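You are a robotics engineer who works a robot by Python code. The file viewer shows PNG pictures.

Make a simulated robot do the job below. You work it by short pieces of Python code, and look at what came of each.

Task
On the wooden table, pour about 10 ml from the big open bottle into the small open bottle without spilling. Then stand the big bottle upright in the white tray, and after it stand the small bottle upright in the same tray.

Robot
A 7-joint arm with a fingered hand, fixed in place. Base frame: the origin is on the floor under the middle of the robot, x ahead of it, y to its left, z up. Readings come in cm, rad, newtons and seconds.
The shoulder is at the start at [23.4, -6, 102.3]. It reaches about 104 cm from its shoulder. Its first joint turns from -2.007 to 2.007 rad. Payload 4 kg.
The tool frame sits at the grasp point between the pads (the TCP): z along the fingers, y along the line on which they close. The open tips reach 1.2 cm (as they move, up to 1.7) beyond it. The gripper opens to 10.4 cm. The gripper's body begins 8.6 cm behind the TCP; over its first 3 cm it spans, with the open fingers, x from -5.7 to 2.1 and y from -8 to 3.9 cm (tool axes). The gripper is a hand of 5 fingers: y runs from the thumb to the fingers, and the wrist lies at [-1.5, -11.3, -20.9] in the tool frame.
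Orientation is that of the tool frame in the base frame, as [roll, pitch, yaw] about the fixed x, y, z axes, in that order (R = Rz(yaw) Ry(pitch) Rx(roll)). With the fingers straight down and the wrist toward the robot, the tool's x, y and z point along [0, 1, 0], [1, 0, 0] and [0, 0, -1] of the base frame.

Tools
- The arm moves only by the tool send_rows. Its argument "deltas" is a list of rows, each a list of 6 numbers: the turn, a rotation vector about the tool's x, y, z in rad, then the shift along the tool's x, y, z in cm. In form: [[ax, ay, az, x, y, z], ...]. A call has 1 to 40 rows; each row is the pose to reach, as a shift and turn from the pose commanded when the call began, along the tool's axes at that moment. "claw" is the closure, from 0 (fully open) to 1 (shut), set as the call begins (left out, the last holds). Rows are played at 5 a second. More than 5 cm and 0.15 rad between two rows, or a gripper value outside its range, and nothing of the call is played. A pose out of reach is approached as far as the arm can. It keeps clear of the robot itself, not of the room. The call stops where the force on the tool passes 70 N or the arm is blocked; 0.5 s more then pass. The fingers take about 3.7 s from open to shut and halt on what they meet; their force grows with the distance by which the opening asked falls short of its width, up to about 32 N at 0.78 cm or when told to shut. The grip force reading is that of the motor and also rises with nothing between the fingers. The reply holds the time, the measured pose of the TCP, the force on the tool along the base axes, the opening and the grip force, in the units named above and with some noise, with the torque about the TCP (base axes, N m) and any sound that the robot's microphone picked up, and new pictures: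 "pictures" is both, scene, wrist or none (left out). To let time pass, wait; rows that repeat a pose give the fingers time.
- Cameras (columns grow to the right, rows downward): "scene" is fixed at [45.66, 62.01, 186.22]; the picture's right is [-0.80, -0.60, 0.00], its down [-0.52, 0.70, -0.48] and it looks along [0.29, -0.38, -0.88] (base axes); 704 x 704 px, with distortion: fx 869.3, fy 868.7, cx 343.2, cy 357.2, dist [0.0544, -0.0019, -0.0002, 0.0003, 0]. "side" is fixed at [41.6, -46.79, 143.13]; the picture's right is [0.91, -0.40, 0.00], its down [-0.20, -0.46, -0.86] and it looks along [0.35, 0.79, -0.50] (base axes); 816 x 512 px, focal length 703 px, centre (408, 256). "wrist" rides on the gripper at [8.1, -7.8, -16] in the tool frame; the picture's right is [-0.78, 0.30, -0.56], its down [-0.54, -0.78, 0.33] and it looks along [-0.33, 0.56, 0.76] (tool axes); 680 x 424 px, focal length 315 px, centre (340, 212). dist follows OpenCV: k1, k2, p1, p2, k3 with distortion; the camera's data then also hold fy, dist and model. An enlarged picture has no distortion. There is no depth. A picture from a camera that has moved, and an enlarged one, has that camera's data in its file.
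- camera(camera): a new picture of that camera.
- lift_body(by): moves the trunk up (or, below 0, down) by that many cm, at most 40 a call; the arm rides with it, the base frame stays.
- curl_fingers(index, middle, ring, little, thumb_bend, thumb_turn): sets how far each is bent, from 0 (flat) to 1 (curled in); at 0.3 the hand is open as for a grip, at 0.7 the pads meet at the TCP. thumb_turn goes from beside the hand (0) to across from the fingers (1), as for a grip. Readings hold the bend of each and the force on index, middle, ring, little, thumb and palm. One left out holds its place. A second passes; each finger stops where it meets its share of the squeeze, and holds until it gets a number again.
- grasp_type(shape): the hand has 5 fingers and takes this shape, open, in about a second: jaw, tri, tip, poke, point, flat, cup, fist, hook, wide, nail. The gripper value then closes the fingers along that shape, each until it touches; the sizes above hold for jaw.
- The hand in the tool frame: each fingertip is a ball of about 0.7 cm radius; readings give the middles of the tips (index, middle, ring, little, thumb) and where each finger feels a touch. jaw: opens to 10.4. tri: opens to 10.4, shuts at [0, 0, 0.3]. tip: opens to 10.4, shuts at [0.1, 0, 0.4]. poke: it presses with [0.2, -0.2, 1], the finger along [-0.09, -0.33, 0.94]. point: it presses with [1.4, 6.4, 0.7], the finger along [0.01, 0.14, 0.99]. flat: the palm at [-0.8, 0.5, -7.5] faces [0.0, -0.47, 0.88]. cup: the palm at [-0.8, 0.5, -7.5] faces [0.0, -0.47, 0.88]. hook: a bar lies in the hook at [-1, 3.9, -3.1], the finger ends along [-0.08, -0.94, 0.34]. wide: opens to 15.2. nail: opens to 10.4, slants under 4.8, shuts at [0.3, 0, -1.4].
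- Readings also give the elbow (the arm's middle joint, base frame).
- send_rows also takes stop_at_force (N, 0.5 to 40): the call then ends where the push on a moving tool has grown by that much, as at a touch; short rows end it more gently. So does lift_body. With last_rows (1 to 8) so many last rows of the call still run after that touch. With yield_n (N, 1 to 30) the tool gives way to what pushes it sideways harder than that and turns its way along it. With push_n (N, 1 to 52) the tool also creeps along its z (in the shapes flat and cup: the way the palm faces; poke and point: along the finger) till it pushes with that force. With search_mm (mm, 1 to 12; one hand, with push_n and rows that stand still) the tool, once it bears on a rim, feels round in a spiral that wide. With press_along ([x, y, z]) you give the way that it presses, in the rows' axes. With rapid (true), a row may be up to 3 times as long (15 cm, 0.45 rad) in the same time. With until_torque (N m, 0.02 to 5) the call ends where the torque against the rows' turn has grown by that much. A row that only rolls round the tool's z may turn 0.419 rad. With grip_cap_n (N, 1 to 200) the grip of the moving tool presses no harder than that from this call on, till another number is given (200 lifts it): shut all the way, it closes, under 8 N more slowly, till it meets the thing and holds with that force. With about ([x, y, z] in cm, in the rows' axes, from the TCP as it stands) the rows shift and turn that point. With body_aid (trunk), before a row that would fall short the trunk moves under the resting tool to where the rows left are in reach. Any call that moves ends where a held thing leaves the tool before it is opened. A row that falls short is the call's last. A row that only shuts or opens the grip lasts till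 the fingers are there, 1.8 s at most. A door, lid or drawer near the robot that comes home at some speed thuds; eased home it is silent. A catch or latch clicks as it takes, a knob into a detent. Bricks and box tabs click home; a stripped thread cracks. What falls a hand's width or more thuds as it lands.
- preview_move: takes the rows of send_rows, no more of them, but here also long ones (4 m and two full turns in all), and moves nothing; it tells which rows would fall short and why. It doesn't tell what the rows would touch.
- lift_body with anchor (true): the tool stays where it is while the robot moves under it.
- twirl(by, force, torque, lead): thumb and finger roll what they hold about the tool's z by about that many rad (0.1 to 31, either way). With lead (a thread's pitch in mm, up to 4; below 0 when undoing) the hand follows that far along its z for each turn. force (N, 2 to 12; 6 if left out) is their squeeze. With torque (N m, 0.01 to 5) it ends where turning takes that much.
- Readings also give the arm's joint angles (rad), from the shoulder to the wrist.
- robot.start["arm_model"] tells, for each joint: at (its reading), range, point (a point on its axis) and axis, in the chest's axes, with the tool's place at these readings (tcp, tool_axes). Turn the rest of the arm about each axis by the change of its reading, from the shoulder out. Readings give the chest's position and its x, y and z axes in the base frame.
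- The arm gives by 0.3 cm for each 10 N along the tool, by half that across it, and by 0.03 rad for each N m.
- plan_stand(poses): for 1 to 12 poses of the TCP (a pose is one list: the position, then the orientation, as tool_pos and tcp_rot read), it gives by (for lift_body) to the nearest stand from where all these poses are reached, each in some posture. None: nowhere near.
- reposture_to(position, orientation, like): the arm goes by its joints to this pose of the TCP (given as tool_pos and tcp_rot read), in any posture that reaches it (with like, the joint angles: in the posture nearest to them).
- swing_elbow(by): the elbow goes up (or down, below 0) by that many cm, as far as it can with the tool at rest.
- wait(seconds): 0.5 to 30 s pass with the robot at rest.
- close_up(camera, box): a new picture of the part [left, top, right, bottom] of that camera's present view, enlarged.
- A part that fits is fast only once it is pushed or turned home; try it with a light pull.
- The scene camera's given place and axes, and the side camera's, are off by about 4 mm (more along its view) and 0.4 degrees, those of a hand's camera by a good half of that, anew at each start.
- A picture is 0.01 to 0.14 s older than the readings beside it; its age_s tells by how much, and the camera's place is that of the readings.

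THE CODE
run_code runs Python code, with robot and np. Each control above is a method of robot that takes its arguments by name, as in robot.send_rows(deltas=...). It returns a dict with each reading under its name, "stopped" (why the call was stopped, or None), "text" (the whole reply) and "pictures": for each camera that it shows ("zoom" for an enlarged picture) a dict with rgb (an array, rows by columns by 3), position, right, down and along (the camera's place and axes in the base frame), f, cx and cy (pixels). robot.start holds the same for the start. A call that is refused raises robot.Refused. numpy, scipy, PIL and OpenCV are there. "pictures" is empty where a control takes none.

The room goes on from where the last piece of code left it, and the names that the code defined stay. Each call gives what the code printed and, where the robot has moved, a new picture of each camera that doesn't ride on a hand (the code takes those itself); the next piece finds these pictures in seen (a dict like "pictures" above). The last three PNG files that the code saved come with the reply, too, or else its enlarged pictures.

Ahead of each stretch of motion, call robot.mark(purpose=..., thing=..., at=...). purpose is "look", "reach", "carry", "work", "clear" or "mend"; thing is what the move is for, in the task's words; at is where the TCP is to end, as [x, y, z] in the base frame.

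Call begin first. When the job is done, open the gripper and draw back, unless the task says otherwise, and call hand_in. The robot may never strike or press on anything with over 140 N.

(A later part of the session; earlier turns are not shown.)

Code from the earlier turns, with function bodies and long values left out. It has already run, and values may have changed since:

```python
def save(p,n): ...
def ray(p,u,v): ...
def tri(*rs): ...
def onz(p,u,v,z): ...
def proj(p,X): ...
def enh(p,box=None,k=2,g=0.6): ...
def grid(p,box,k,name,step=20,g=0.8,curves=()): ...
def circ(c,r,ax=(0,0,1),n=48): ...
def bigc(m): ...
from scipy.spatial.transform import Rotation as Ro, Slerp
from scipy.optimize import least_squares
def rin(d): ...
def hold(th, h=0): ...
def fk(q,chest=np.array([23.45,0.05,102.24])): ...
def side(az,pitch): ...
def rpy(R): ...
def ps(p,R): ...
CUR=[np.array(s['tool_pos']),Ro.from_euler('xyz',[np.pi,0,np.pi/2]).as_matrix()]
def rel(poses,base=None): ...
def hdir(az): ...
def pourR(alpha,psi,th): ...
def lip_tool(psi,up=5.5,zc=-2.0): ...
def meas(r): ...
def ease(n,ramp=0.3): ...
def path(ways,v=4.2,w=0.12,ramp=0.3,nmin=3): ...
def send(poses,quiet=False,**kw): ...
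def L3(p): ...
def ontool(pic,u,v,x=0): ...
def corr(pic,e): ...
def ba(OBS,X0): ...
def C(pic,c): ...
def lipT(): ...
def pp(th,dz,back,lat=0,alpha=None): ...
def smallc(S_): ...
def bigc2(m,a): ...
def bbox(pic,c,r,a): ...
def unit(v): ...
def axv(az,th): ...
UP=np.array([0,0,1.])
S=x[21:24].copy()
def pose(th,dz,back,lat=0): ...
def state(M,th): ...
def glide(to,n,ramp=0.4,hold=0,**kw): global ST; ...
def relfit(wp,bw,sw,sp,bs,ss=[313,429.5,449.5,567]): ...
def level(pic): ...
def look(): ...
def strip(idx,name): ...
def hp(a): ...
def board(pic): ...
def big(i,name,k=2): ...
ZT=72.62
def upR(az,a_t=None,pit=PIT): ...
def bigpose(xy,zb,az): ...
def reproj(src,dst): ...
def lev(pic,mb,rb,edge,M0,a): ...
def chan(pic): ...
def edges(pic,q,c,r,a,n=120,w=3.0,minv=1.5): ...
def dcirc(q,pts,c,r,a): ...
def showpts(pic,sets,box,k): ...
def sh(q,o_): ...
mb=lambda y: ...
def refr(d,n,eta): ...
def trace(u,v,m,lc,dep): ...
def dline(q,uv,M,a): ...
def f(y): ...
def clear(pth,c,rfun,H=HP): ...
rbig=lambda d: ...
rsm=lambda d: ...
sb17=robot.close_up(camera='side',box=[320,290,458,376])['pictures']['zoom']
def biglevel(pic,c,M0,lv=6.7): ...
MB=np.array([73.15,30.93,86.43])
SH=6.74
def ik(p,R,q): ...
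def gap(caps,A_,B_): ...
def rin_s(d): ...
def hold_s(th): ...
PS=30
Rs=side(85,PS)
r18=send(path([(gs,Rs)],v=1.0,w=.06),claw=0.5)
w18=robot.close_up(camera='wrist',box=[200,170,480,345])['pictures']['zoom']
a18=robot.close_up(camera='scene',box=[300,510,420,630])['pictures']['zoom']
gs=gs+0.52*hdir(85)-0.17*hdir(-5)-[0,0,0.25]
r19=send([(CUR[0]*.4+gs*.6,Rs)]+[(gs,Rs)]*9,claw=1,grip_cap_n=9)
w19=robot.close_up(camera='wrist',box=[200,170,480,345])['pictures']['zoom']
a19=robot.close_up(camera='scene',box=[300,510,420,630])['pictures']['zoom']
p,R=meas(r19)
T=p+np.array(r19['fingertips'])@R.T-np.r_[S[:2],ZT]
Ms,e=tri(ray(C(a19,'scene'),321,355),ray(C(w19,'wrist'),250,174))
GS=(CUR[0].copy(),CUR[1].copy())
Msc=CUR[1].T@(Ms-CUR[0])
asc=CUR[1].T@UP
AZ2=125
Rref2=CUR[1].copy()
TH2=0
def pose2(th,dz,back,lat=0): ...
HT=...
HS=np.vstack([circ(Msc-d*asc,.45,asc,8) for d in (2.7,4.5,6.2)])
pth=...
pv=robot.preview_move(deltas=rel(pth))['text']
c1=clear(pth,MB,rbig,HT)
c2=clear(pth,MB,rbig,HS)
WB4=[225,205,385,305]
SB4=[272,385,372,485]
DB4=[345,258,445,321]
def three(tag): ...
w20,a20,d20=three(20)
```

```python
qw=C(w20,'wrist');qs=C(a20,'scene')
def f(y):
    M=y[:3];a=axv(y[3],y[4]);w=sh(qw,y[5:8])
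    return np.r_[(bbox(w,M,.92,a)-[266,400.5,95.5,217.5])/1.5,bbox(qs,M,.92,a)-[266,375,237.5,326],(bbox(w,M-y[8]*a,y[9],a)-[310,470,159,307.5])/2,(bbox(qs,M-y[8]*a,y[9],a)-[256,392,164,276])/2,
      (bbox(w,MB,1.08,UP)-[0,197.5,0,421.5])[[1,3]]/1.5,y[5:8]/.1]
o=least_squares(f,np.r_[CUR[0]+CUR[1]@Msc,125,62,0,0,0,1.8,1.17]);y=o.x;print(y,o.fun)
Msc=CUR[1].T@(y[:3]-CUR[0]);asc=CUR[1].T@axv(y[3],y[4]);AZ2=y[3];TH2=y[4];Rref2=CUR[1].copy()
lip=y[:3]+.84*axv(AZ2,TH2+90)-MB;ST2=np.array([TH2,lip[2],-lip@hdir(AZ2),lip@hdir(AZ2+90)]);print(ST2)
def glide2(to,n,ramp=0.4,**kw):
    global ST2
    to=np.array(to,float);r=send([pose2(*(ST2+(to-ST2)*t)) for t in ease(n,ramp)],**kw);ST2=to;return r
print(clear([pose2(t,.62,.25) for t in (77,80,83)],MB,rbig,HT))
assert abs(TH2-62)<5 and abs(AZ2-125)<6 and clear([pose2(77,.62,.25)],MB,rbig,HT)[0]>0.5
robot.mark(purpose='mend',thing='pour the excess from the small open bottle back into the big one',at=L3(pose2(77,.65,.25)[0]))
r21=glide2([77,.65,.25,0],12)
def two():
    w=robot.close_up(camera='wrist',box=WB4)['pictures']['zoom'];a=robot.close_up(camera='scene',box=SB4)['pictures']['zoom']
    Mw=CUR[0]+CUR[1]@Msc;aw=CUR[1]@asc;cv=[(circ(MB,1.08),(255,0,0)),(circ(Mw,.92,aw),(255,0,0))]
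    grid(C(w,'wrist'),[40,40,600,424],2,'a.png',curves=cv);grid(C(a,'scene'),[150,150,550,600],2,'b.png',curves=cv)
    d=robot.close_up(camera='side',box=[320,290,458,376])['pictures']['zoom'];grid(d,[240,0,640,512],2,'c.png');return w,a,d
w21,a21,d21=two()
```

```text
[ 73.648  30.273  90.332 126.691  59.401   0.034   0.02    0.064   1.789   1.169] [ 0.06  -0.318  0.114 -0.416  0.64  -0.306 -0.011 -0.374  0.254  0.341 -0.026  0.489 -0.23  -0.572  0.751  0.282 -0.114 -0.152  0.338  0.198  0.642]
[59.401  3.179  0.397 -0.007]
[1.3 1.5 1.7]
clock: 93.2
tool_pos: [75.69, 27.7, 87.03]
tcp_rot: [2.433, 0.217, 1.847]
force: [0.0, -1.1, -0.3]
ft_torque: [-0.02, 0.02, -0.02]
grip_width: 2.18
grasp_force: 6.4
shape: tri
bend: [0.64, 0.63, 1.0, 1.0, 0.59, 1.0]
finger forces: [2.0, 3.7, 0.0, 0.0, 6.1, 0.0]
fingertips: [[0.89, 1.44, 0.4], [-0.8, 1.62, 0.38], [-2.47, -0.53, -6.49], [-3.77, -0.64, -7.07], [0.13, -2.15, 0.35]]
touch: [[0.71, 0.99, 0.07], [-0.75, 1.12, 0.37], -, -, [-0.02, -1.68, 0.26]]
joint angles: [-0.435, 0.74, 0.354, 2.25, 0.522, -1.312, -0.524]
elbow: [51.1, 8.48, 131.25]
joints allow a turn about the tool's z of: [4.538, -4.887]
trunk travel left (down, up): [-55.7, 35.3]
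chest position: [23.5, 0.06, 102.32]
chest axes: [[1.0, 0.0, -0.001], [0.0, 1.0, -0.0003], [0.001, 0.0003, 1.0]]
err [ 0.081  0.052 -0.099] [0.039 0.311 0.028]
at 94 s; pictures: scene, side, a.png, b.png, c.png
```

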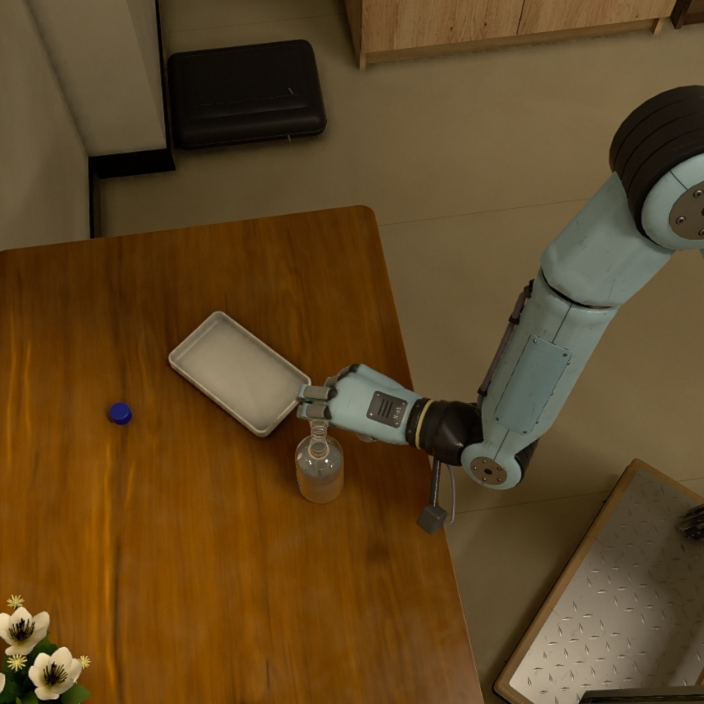

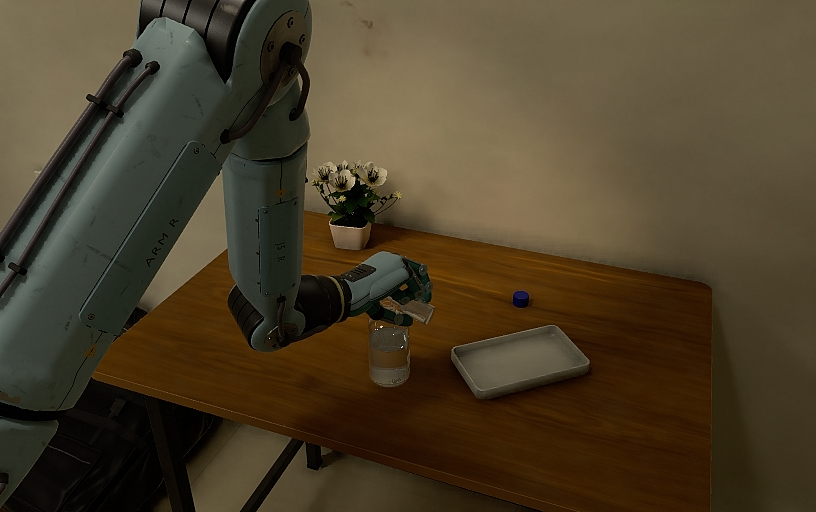

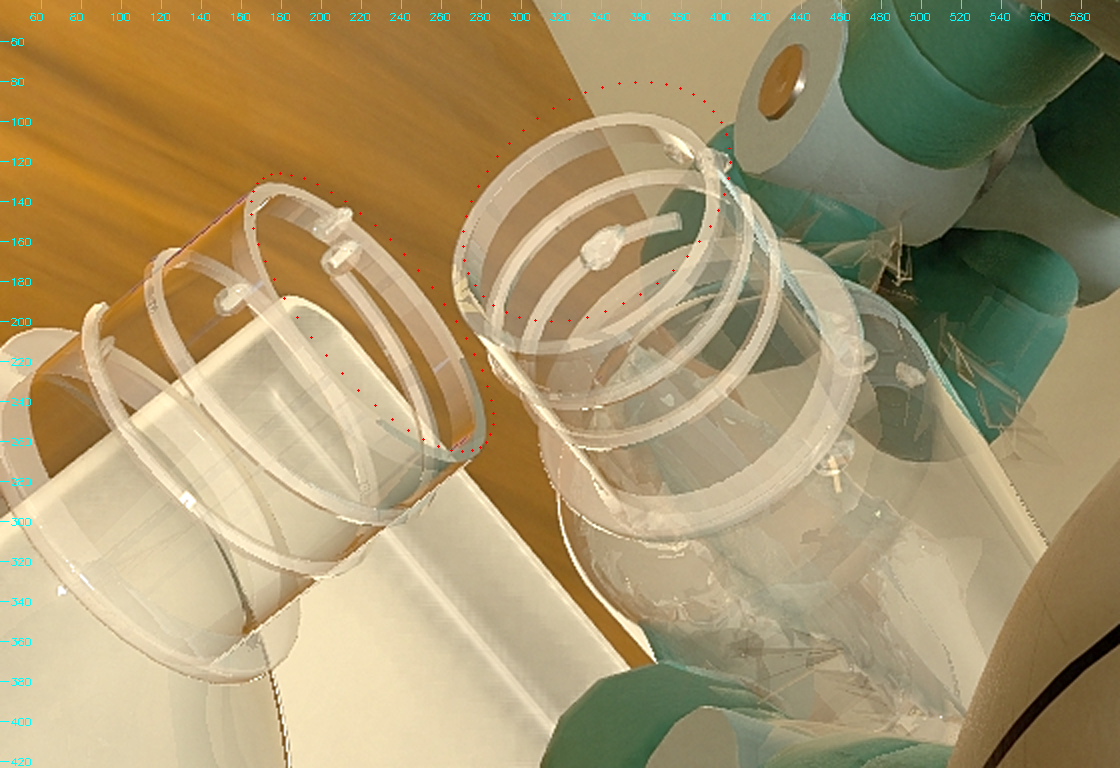

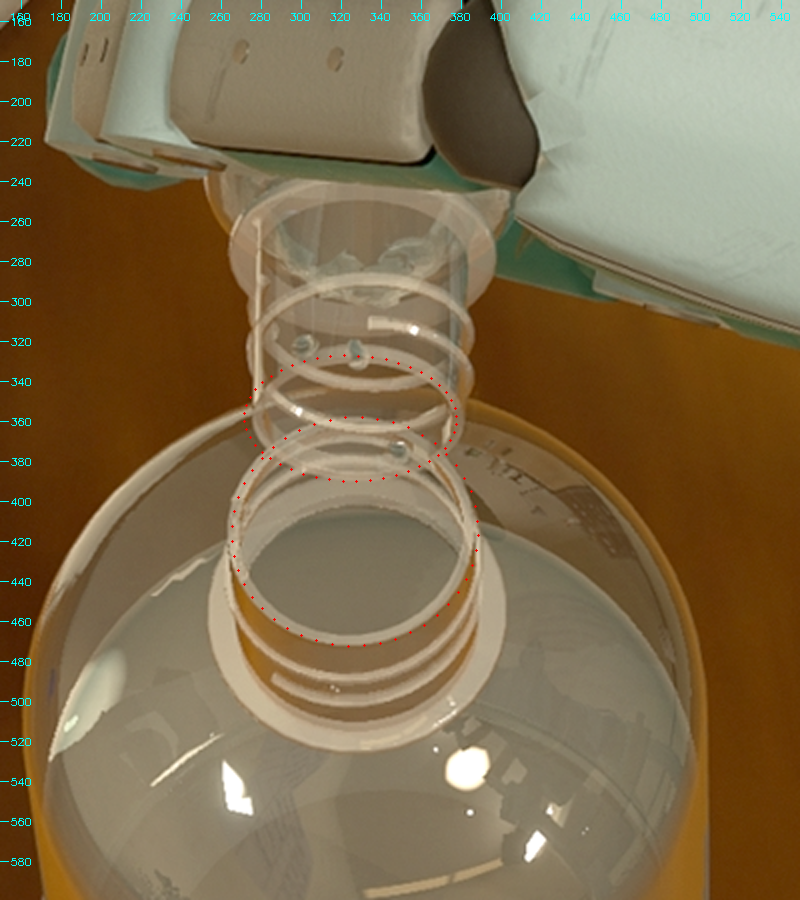

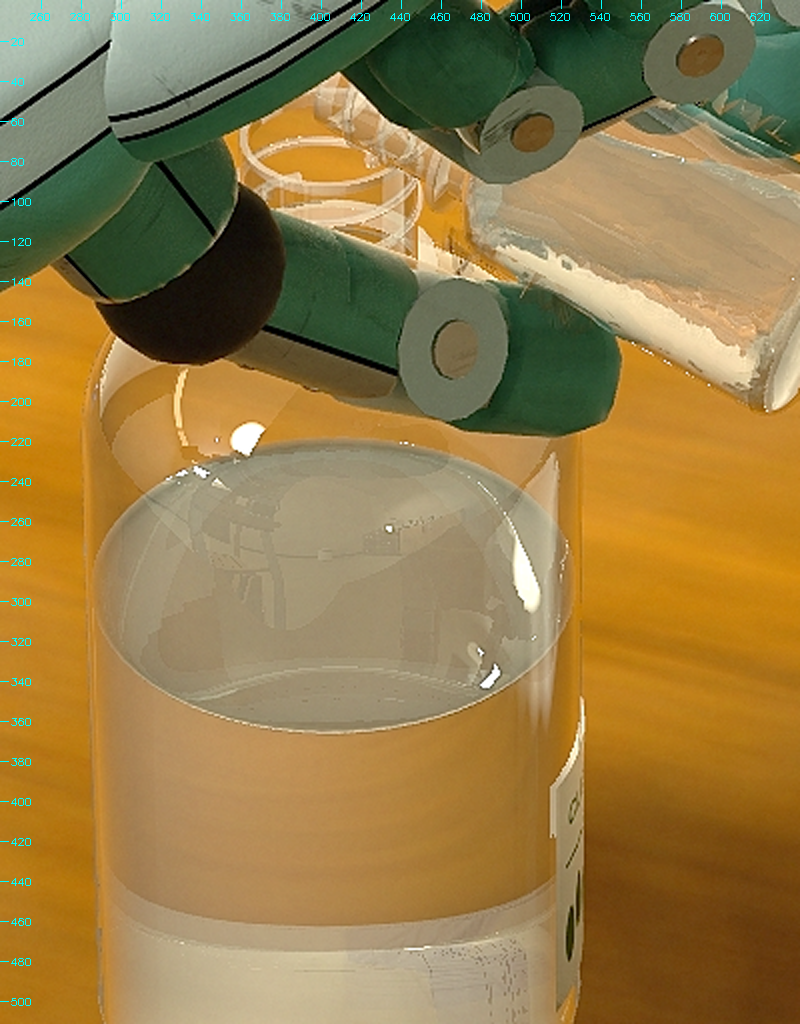

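```python
def rel2(wp,bw,sw,sp,ss):
    qw=C(wp,'wrist');qs=C(sp,'scene')
    def f(y):
        M=y[:3];a=axv(y[3],y[4]);w=sh(qw,y[5:8])
        return np.r_[(bbox(w,M,.92,a)-sw)/1.5,bbox(qs,M,.92,a)-ss,(bbox(w,MB,1.08,UP)-bw)/1.5,y[5:8]/.1]
    o=least_squares(f,np.r_[CUR[0]+CUR[1]@Msc,AZ2,ST2[0],0,0,0]);y=o.x;lip=y[:3]+.84*axv(y[3],y[4]+90)-MB
    print(y[3],np.sqrt(np.mean(o.fun**2)));return np.array([y[4],lip[2],-lip@hdir(AZ2),lip@hdir(AZ2+90)])
real=rel2(w21,[161,283,130,270.5],[266,400.5,95.5,217.5],a21,[275,383,326,387]);print(real,ST2)
YB,_=biglevel(sb17,'side',MB)
def back_ml(pic):
    q=C(pic,'side');lv=YB[4]
    for w in (5,3,2):
        e2=edges(pic,q,YB[:3]-lv*UP,YB[5],UP,w=w,minv=1.0)
        o=least_squares(lambda y:dcirc(q,e2,YB[:3]-y[0]*UP,y[1],UP),[lv,YB[5]],loss='cauchy',f_scale=.5);lv=o.x[0]
    print('returned ml',round((YB[4]-lv)*29.3,2),'r',round(o.x[1],3),'res',round(np.median(np.abs(o.fun)),2));return (YB[4]-lv)*29.3
back_ml(d21)
OFF2=real-ST2;OFF2[0]=0;assert np.abs(OFF2).max()<.3
robot.mark(purpose='mend',thing='pour the excess from the small open bottle back into the big one',at=L3(pose2(81,.65,.25)[0]))
r22=glide2(np.array([81,.55,.2,0])-OFF2,8,quiet=True)
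w22,a22,d22=two();back_ml(d22)
```

```text
127.34213234747767 0.4985144994947291
[77.74   0.534  0.35   0.068] [77.    0.65  0.25  0.  ]
side [73.119 30.943 86.43   1.076  6.715  3.053] 2.1995374166781696 120 108 0.10765058275753685
returned ml 0.05 r 3.054 res 0.28
returned ml 0.06 r 3.054 res 0.26
at 97 s; pictures: scene, side, a.png, b.png, c.png
```

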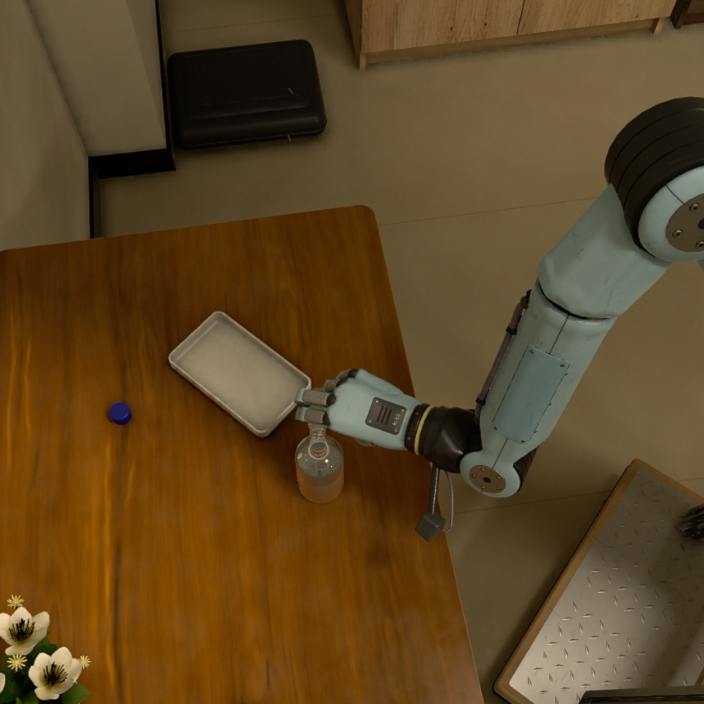

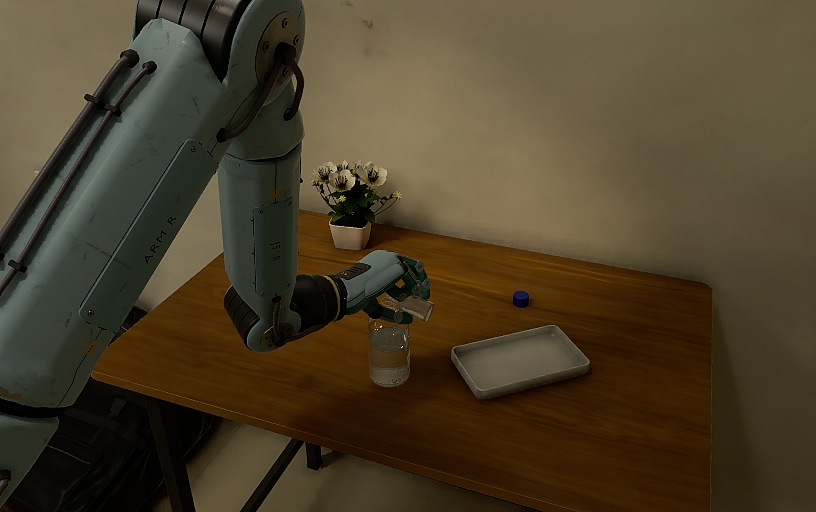

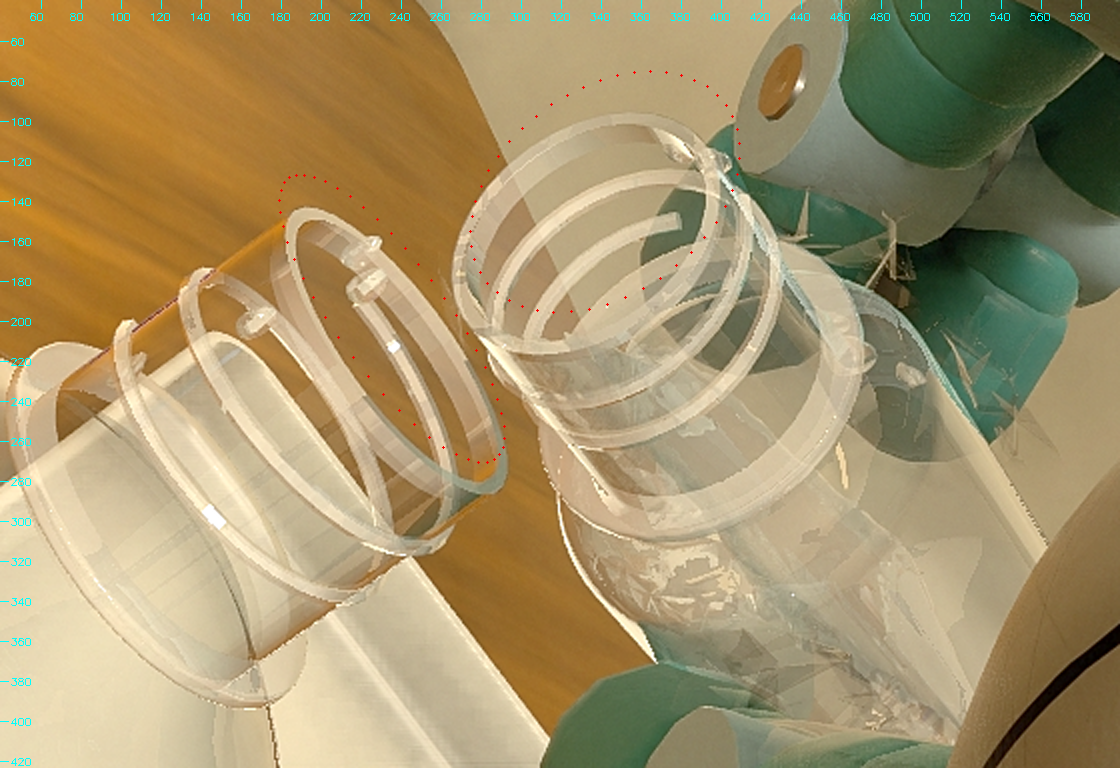

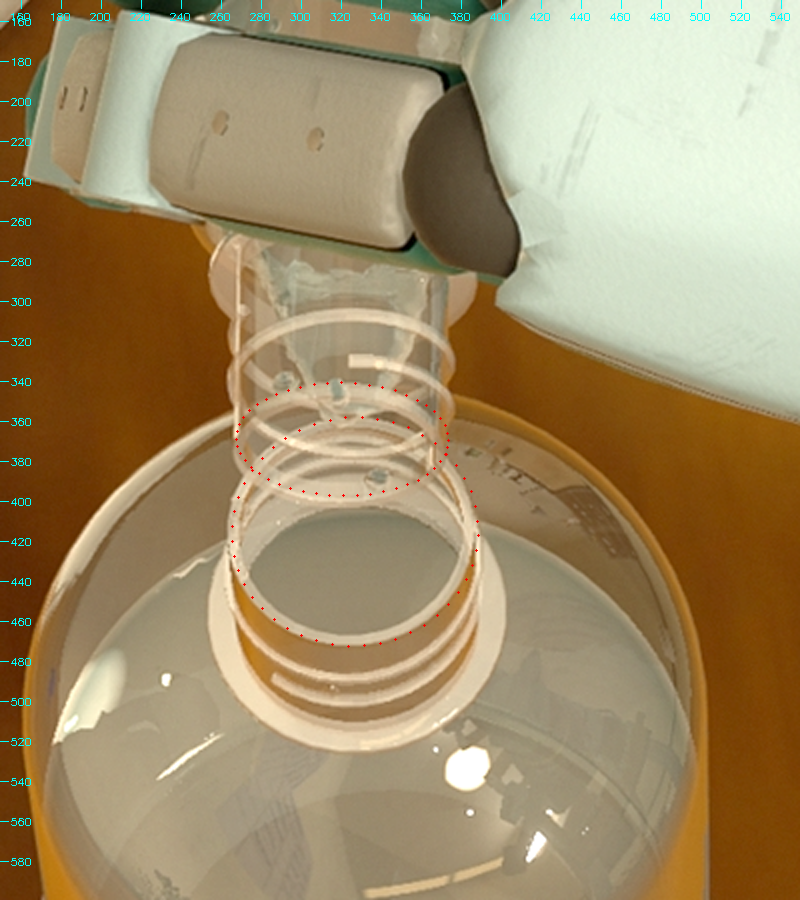

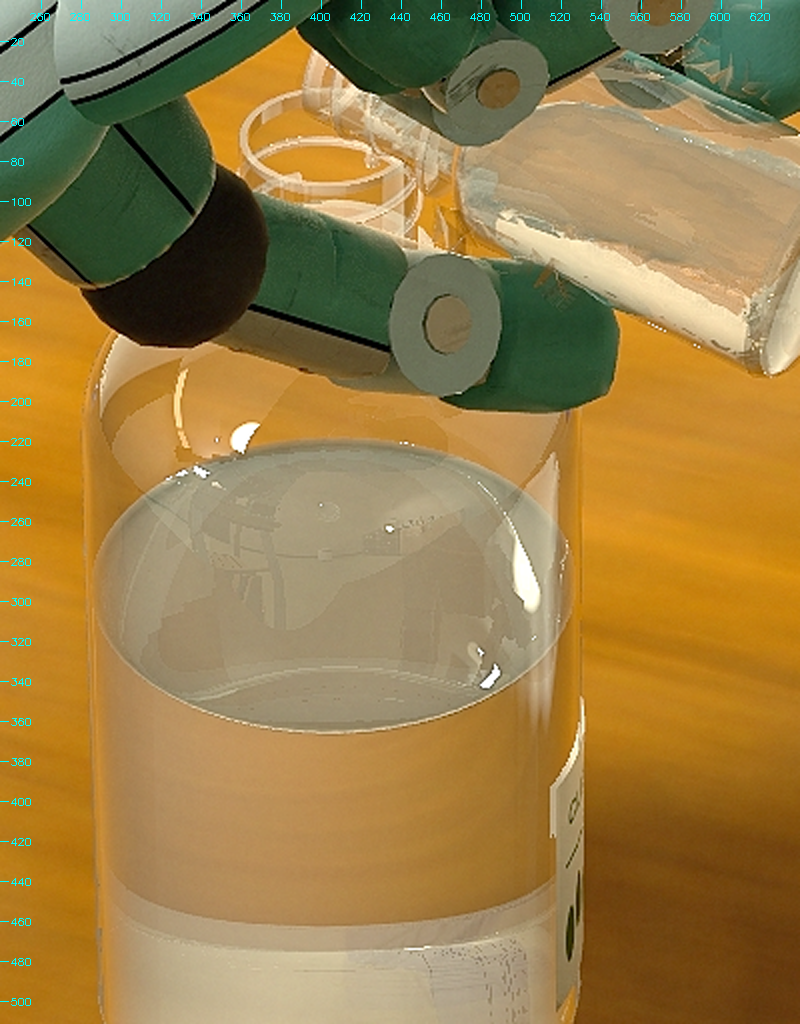

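```python
robot.mark(purpose='mend',thing='pour the excess from the small open bottle back into the big one',at=L3(pose2(*(ST2+[2.3,0,0,0]))[0]))
r23=glide2(ST2+[2.3,0,0.05,0.04],7,ramp=.2,quiet=True)
w23,a23,d23=two();back_ml(d23)
```

```text
returned ml 4.8 r 3.047 res 0.26
at 100 s; pictures: scene, side, a.png, b.png, c.png
```

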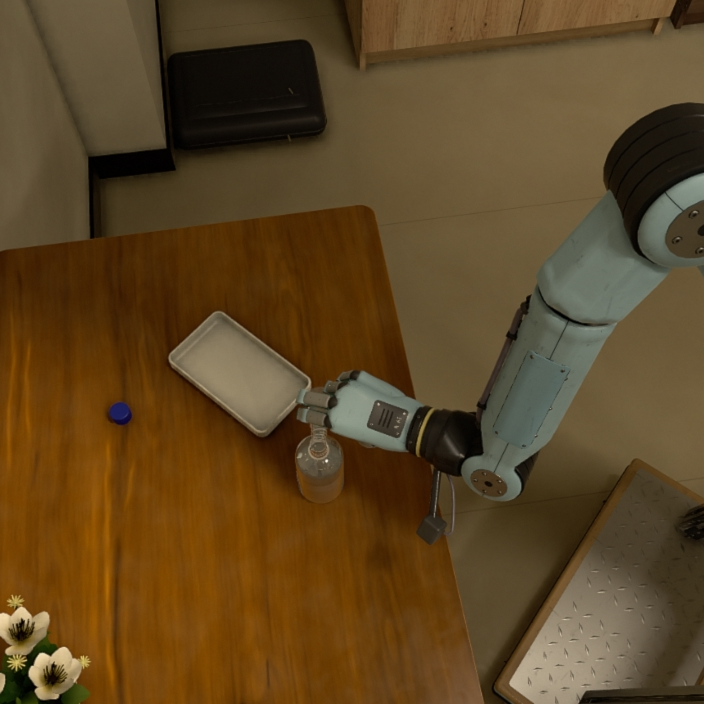

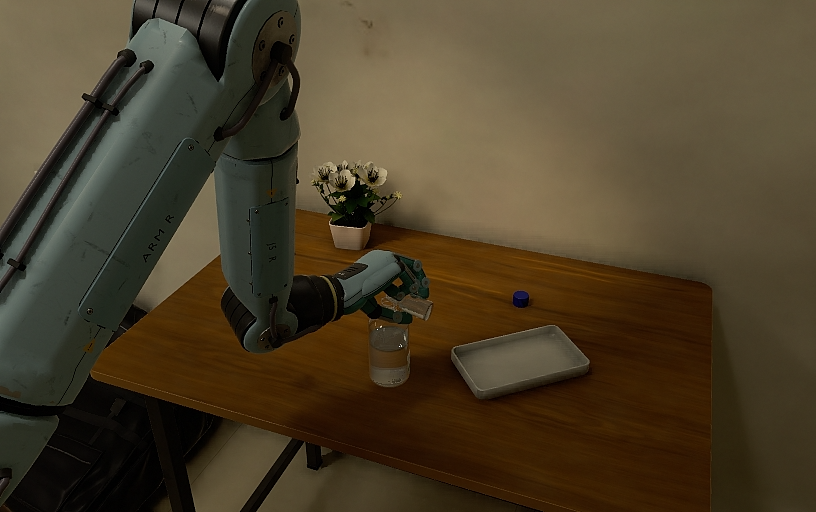

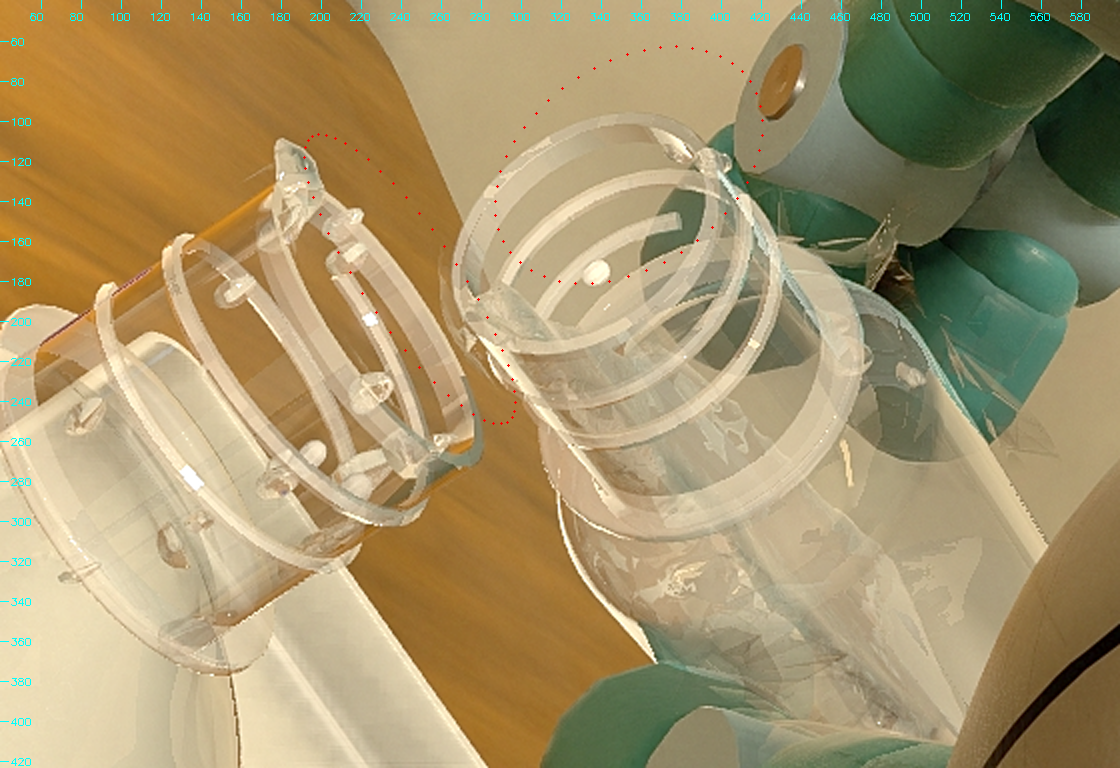

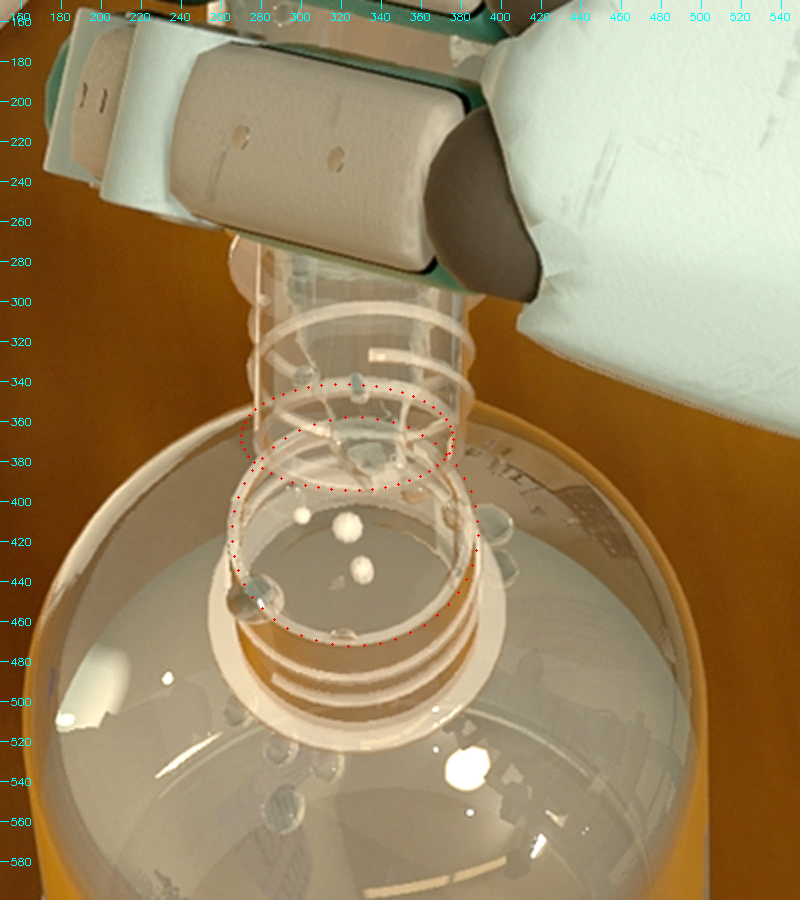

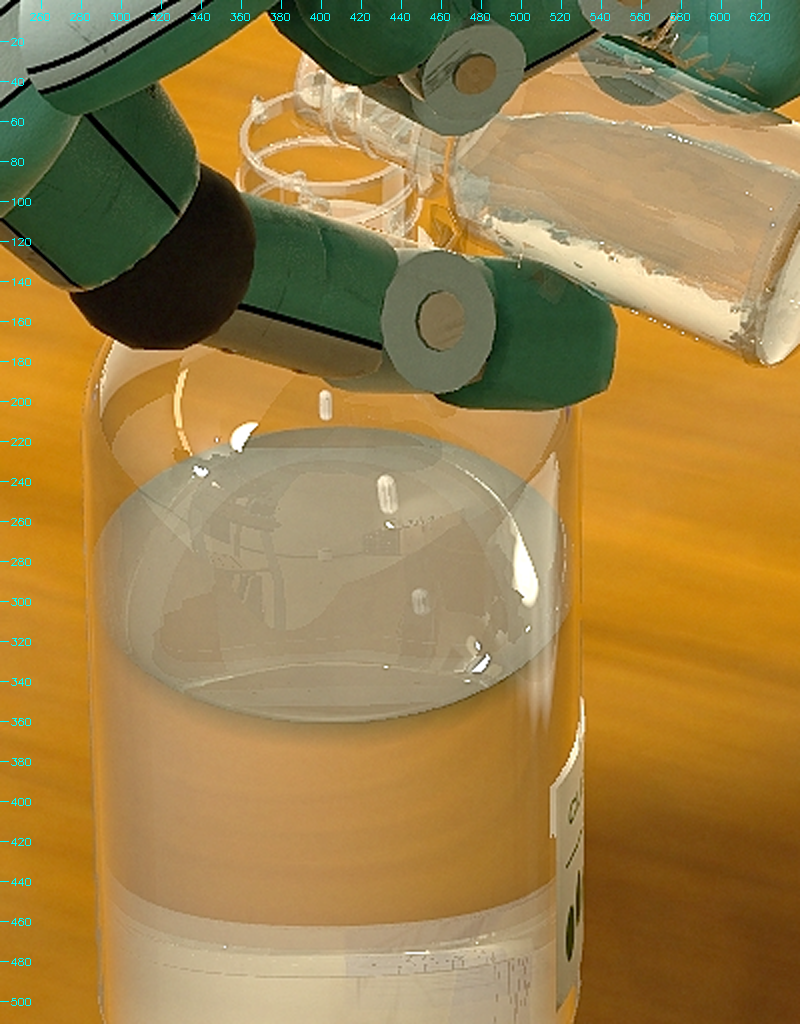

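```python
w23,a23,d23=two();back_ml(d23)
```

```text
returned ml 0.13 r 3.056 res 0.53
at 105 s; pictures: a.png, b.png, c.png
```

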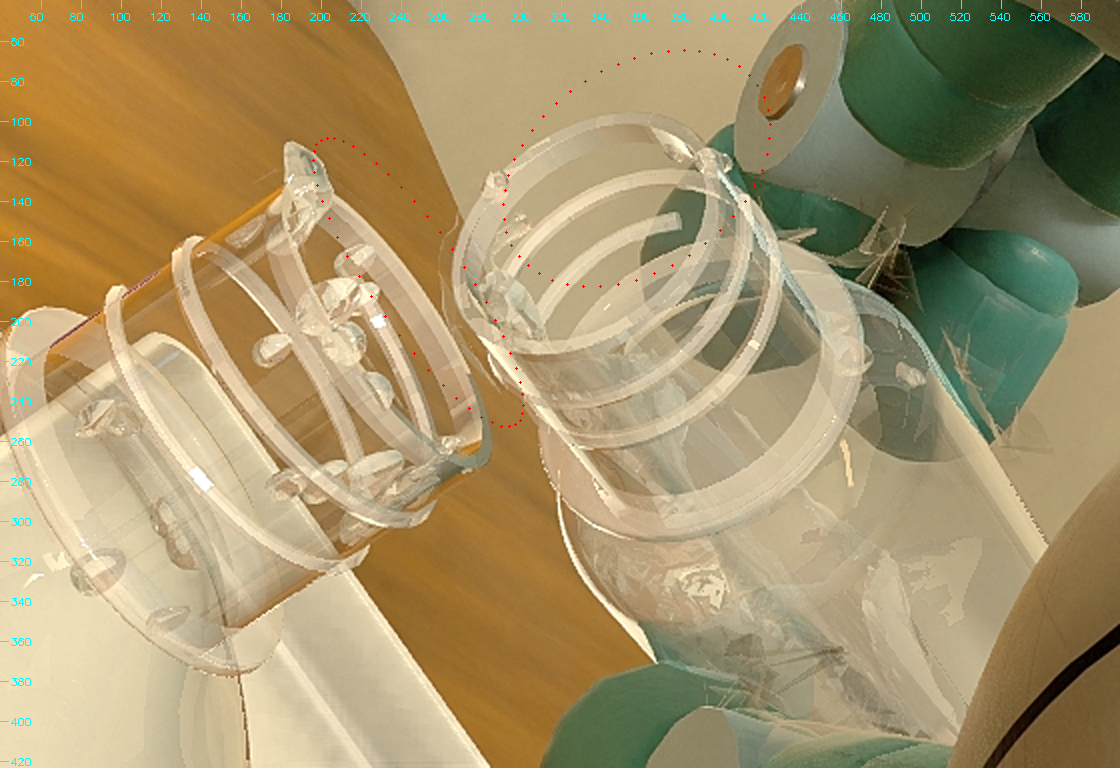

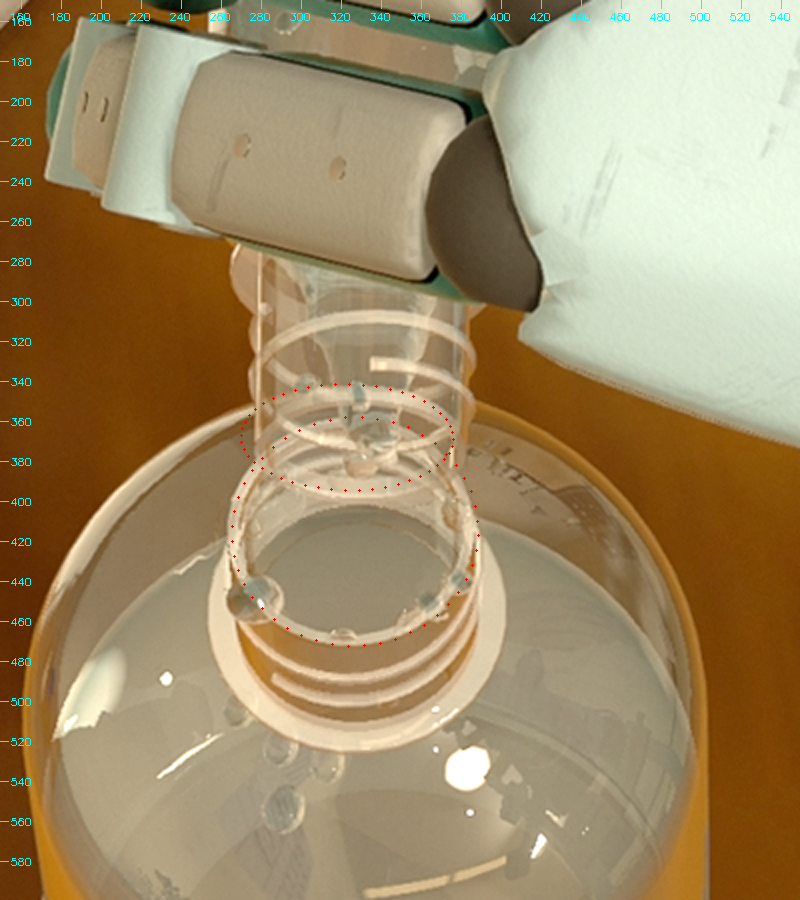

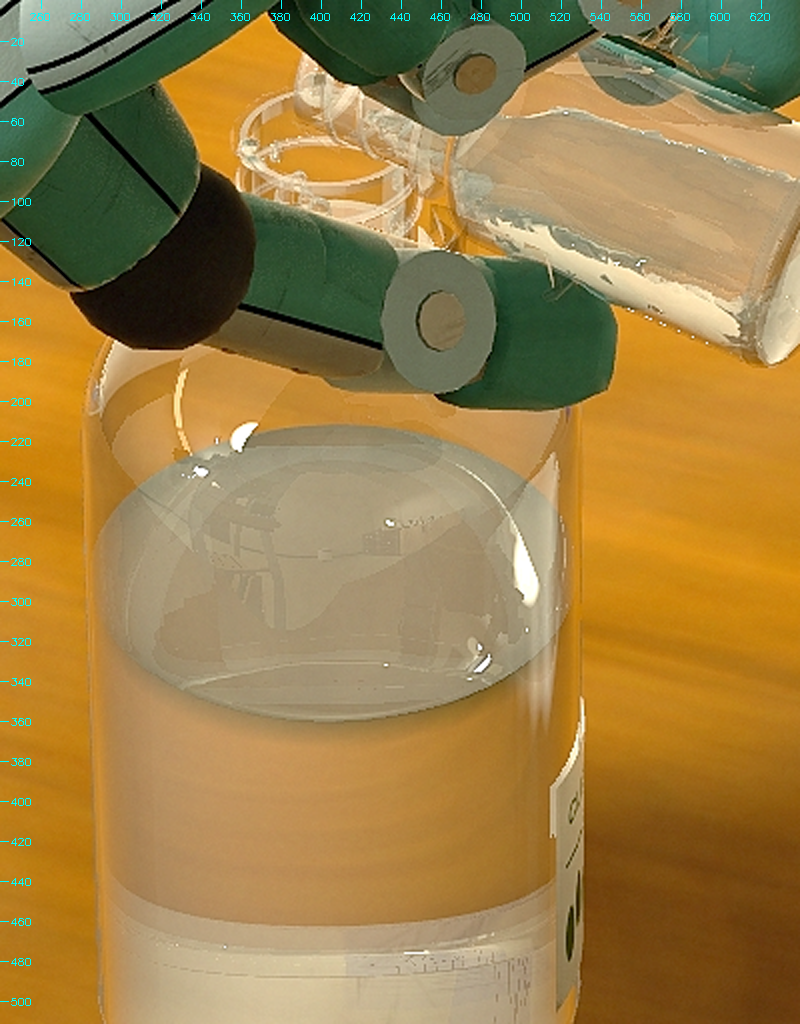

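```python
a0=GS[1]@asc;print('tilt if set as picked',np.degrees(np.arccos(a0[2])),np.degrees(np.arctan2(a0[1],a0[0])))
am_=unit(asc*.6+.4*GS[1].T@UP);Ru=upR(85,am_,PS)
S2=np.array([60.5,40.3])
end=(np.r_[S2,ZT+SH+0.8]-Ru@Msc,Ru)
ways=[pose2(76,ST2[1]+.35,ST2[2],ST2[3]),pose2(59,3.2,.4),(np.array([72.5,30.5,91.8]),pose2(34,0,0)[1]),(np.array([66,35.8,90.7]),pose2(9,0,0)[1]),(end[0]+[.7,-.6,5.5],Ru),end]
pth=path(ways,v=3,w=.1,ramp=.25)
pv=robot.preview_move(deltas=rel(pth))['text'];c1=clear(pth,MB,rbig,HT);HS=np.vstack([circ(Msc-d*asc,.45,asc,8) for d in (2.9,4.5,6.2)]);c2=clear(pth,MB,rbig,HS);print(len(pth),c1,c2)
nk=[round((p_+np.vstack([circ(Msc-d*asc,1.0,asc) for d in (0,.5,1.)])@R_.T)[:,2].min()-MB[2],2) for p_,R_ in pth[:8]];print(nk)
assert 'every row' in pv and c1.min()>0.9 and c2.min()>0.1 and min(nk)>.2
robot.mark(purpose='mend',thing='small open bottle back to the table',at=L3(end[0]))
r24=send(pth)
w24=robot.close_up(camera='wrist',box=[245,215,405,315])['pictures']['zoom'];grid(w24,[140,20,500,400],3,'a.png')
a24=robot.close_up(camera='scene',box=[305,530,405,630])['pictures']['zoom'];grid(a24,[200,220,520,540],3,'b.png')
```

```text
tilt if set as picked 2.987984488292346 -84.15323827655058
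26 [1.7 1.6 1.5 1.5 1.5 1.5 1.4 1.4 1.4 1.9 2.7 3.3 3.7 3.9 3.8 4.5 4.9 4.9 4.7 4.8 5.  5.5 5.8 6.  6.  6. ] [ 0.9  0.9  0.9  0.9  1.   1.2  1.5  1.9  2.3  2.3  2.   2.1  2.   1.9  2.6  3.9  5.5  6.7  7.6  8.9 10.1 10.6 11.  11.1 11.2 11.2]
[np.float64(0.39), np.float64(0.41), np.float64(0.48), np.float64(0.64), np.float64(0.98), np.float64(1.55), np.float64(2.24), np.float64(3.0)]
clock: 113.3
tool_pos: [60.66, 40.51, 76.51]
tcp_rot: [3.137, -1.014, 1.492]
force: [0.0, 0.0, 0.2]
ft_torque: [0.02, -0.05, 0.01]
grip_width: 2.18
grasp_force: 6.5
shape: tri
bend: [0.64, 0.63, 1.0, 1.0, 0.59, 1.0]
finger forces: [2.0, 3.8, 0.0, 0.0, 6.1, 0.1]
fingertips: [[0.89, 1.44, 0.4], [-0.8, 1.62, 0.38], [-2.47, -0.53, -6.49], [-3.77, -0.64, -7.07], [0.13, -2.15, 0.35]]
touch: [[0.69, 0.97, 0.1], [-0.83, 1.12, 0.44], -, -, [-0.07, -1.64, 0.25]]
joint angles: [-0.216, 1.161, 0.716, 2.278, 0.105, -1.29, 0.511]
elbow: [61.97, 5.05, 116.63]
joints allow a turn about the tool's z of: [4.014, -5.411]
trunk travel left (down, up): [-55.7, 35.3]
chest position: [23.38, -0.0, 102.28]
chest axes: [[1.0, 0.0, -0.0011], [0.0, 1.0, -0.0003], [0.0011, 0.0003, 1.0]]
err [0.115 0.186 0.092] [-0.124  0.21   0.256]
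at 113 s; pictures: scene, side, a.png, b.png
```

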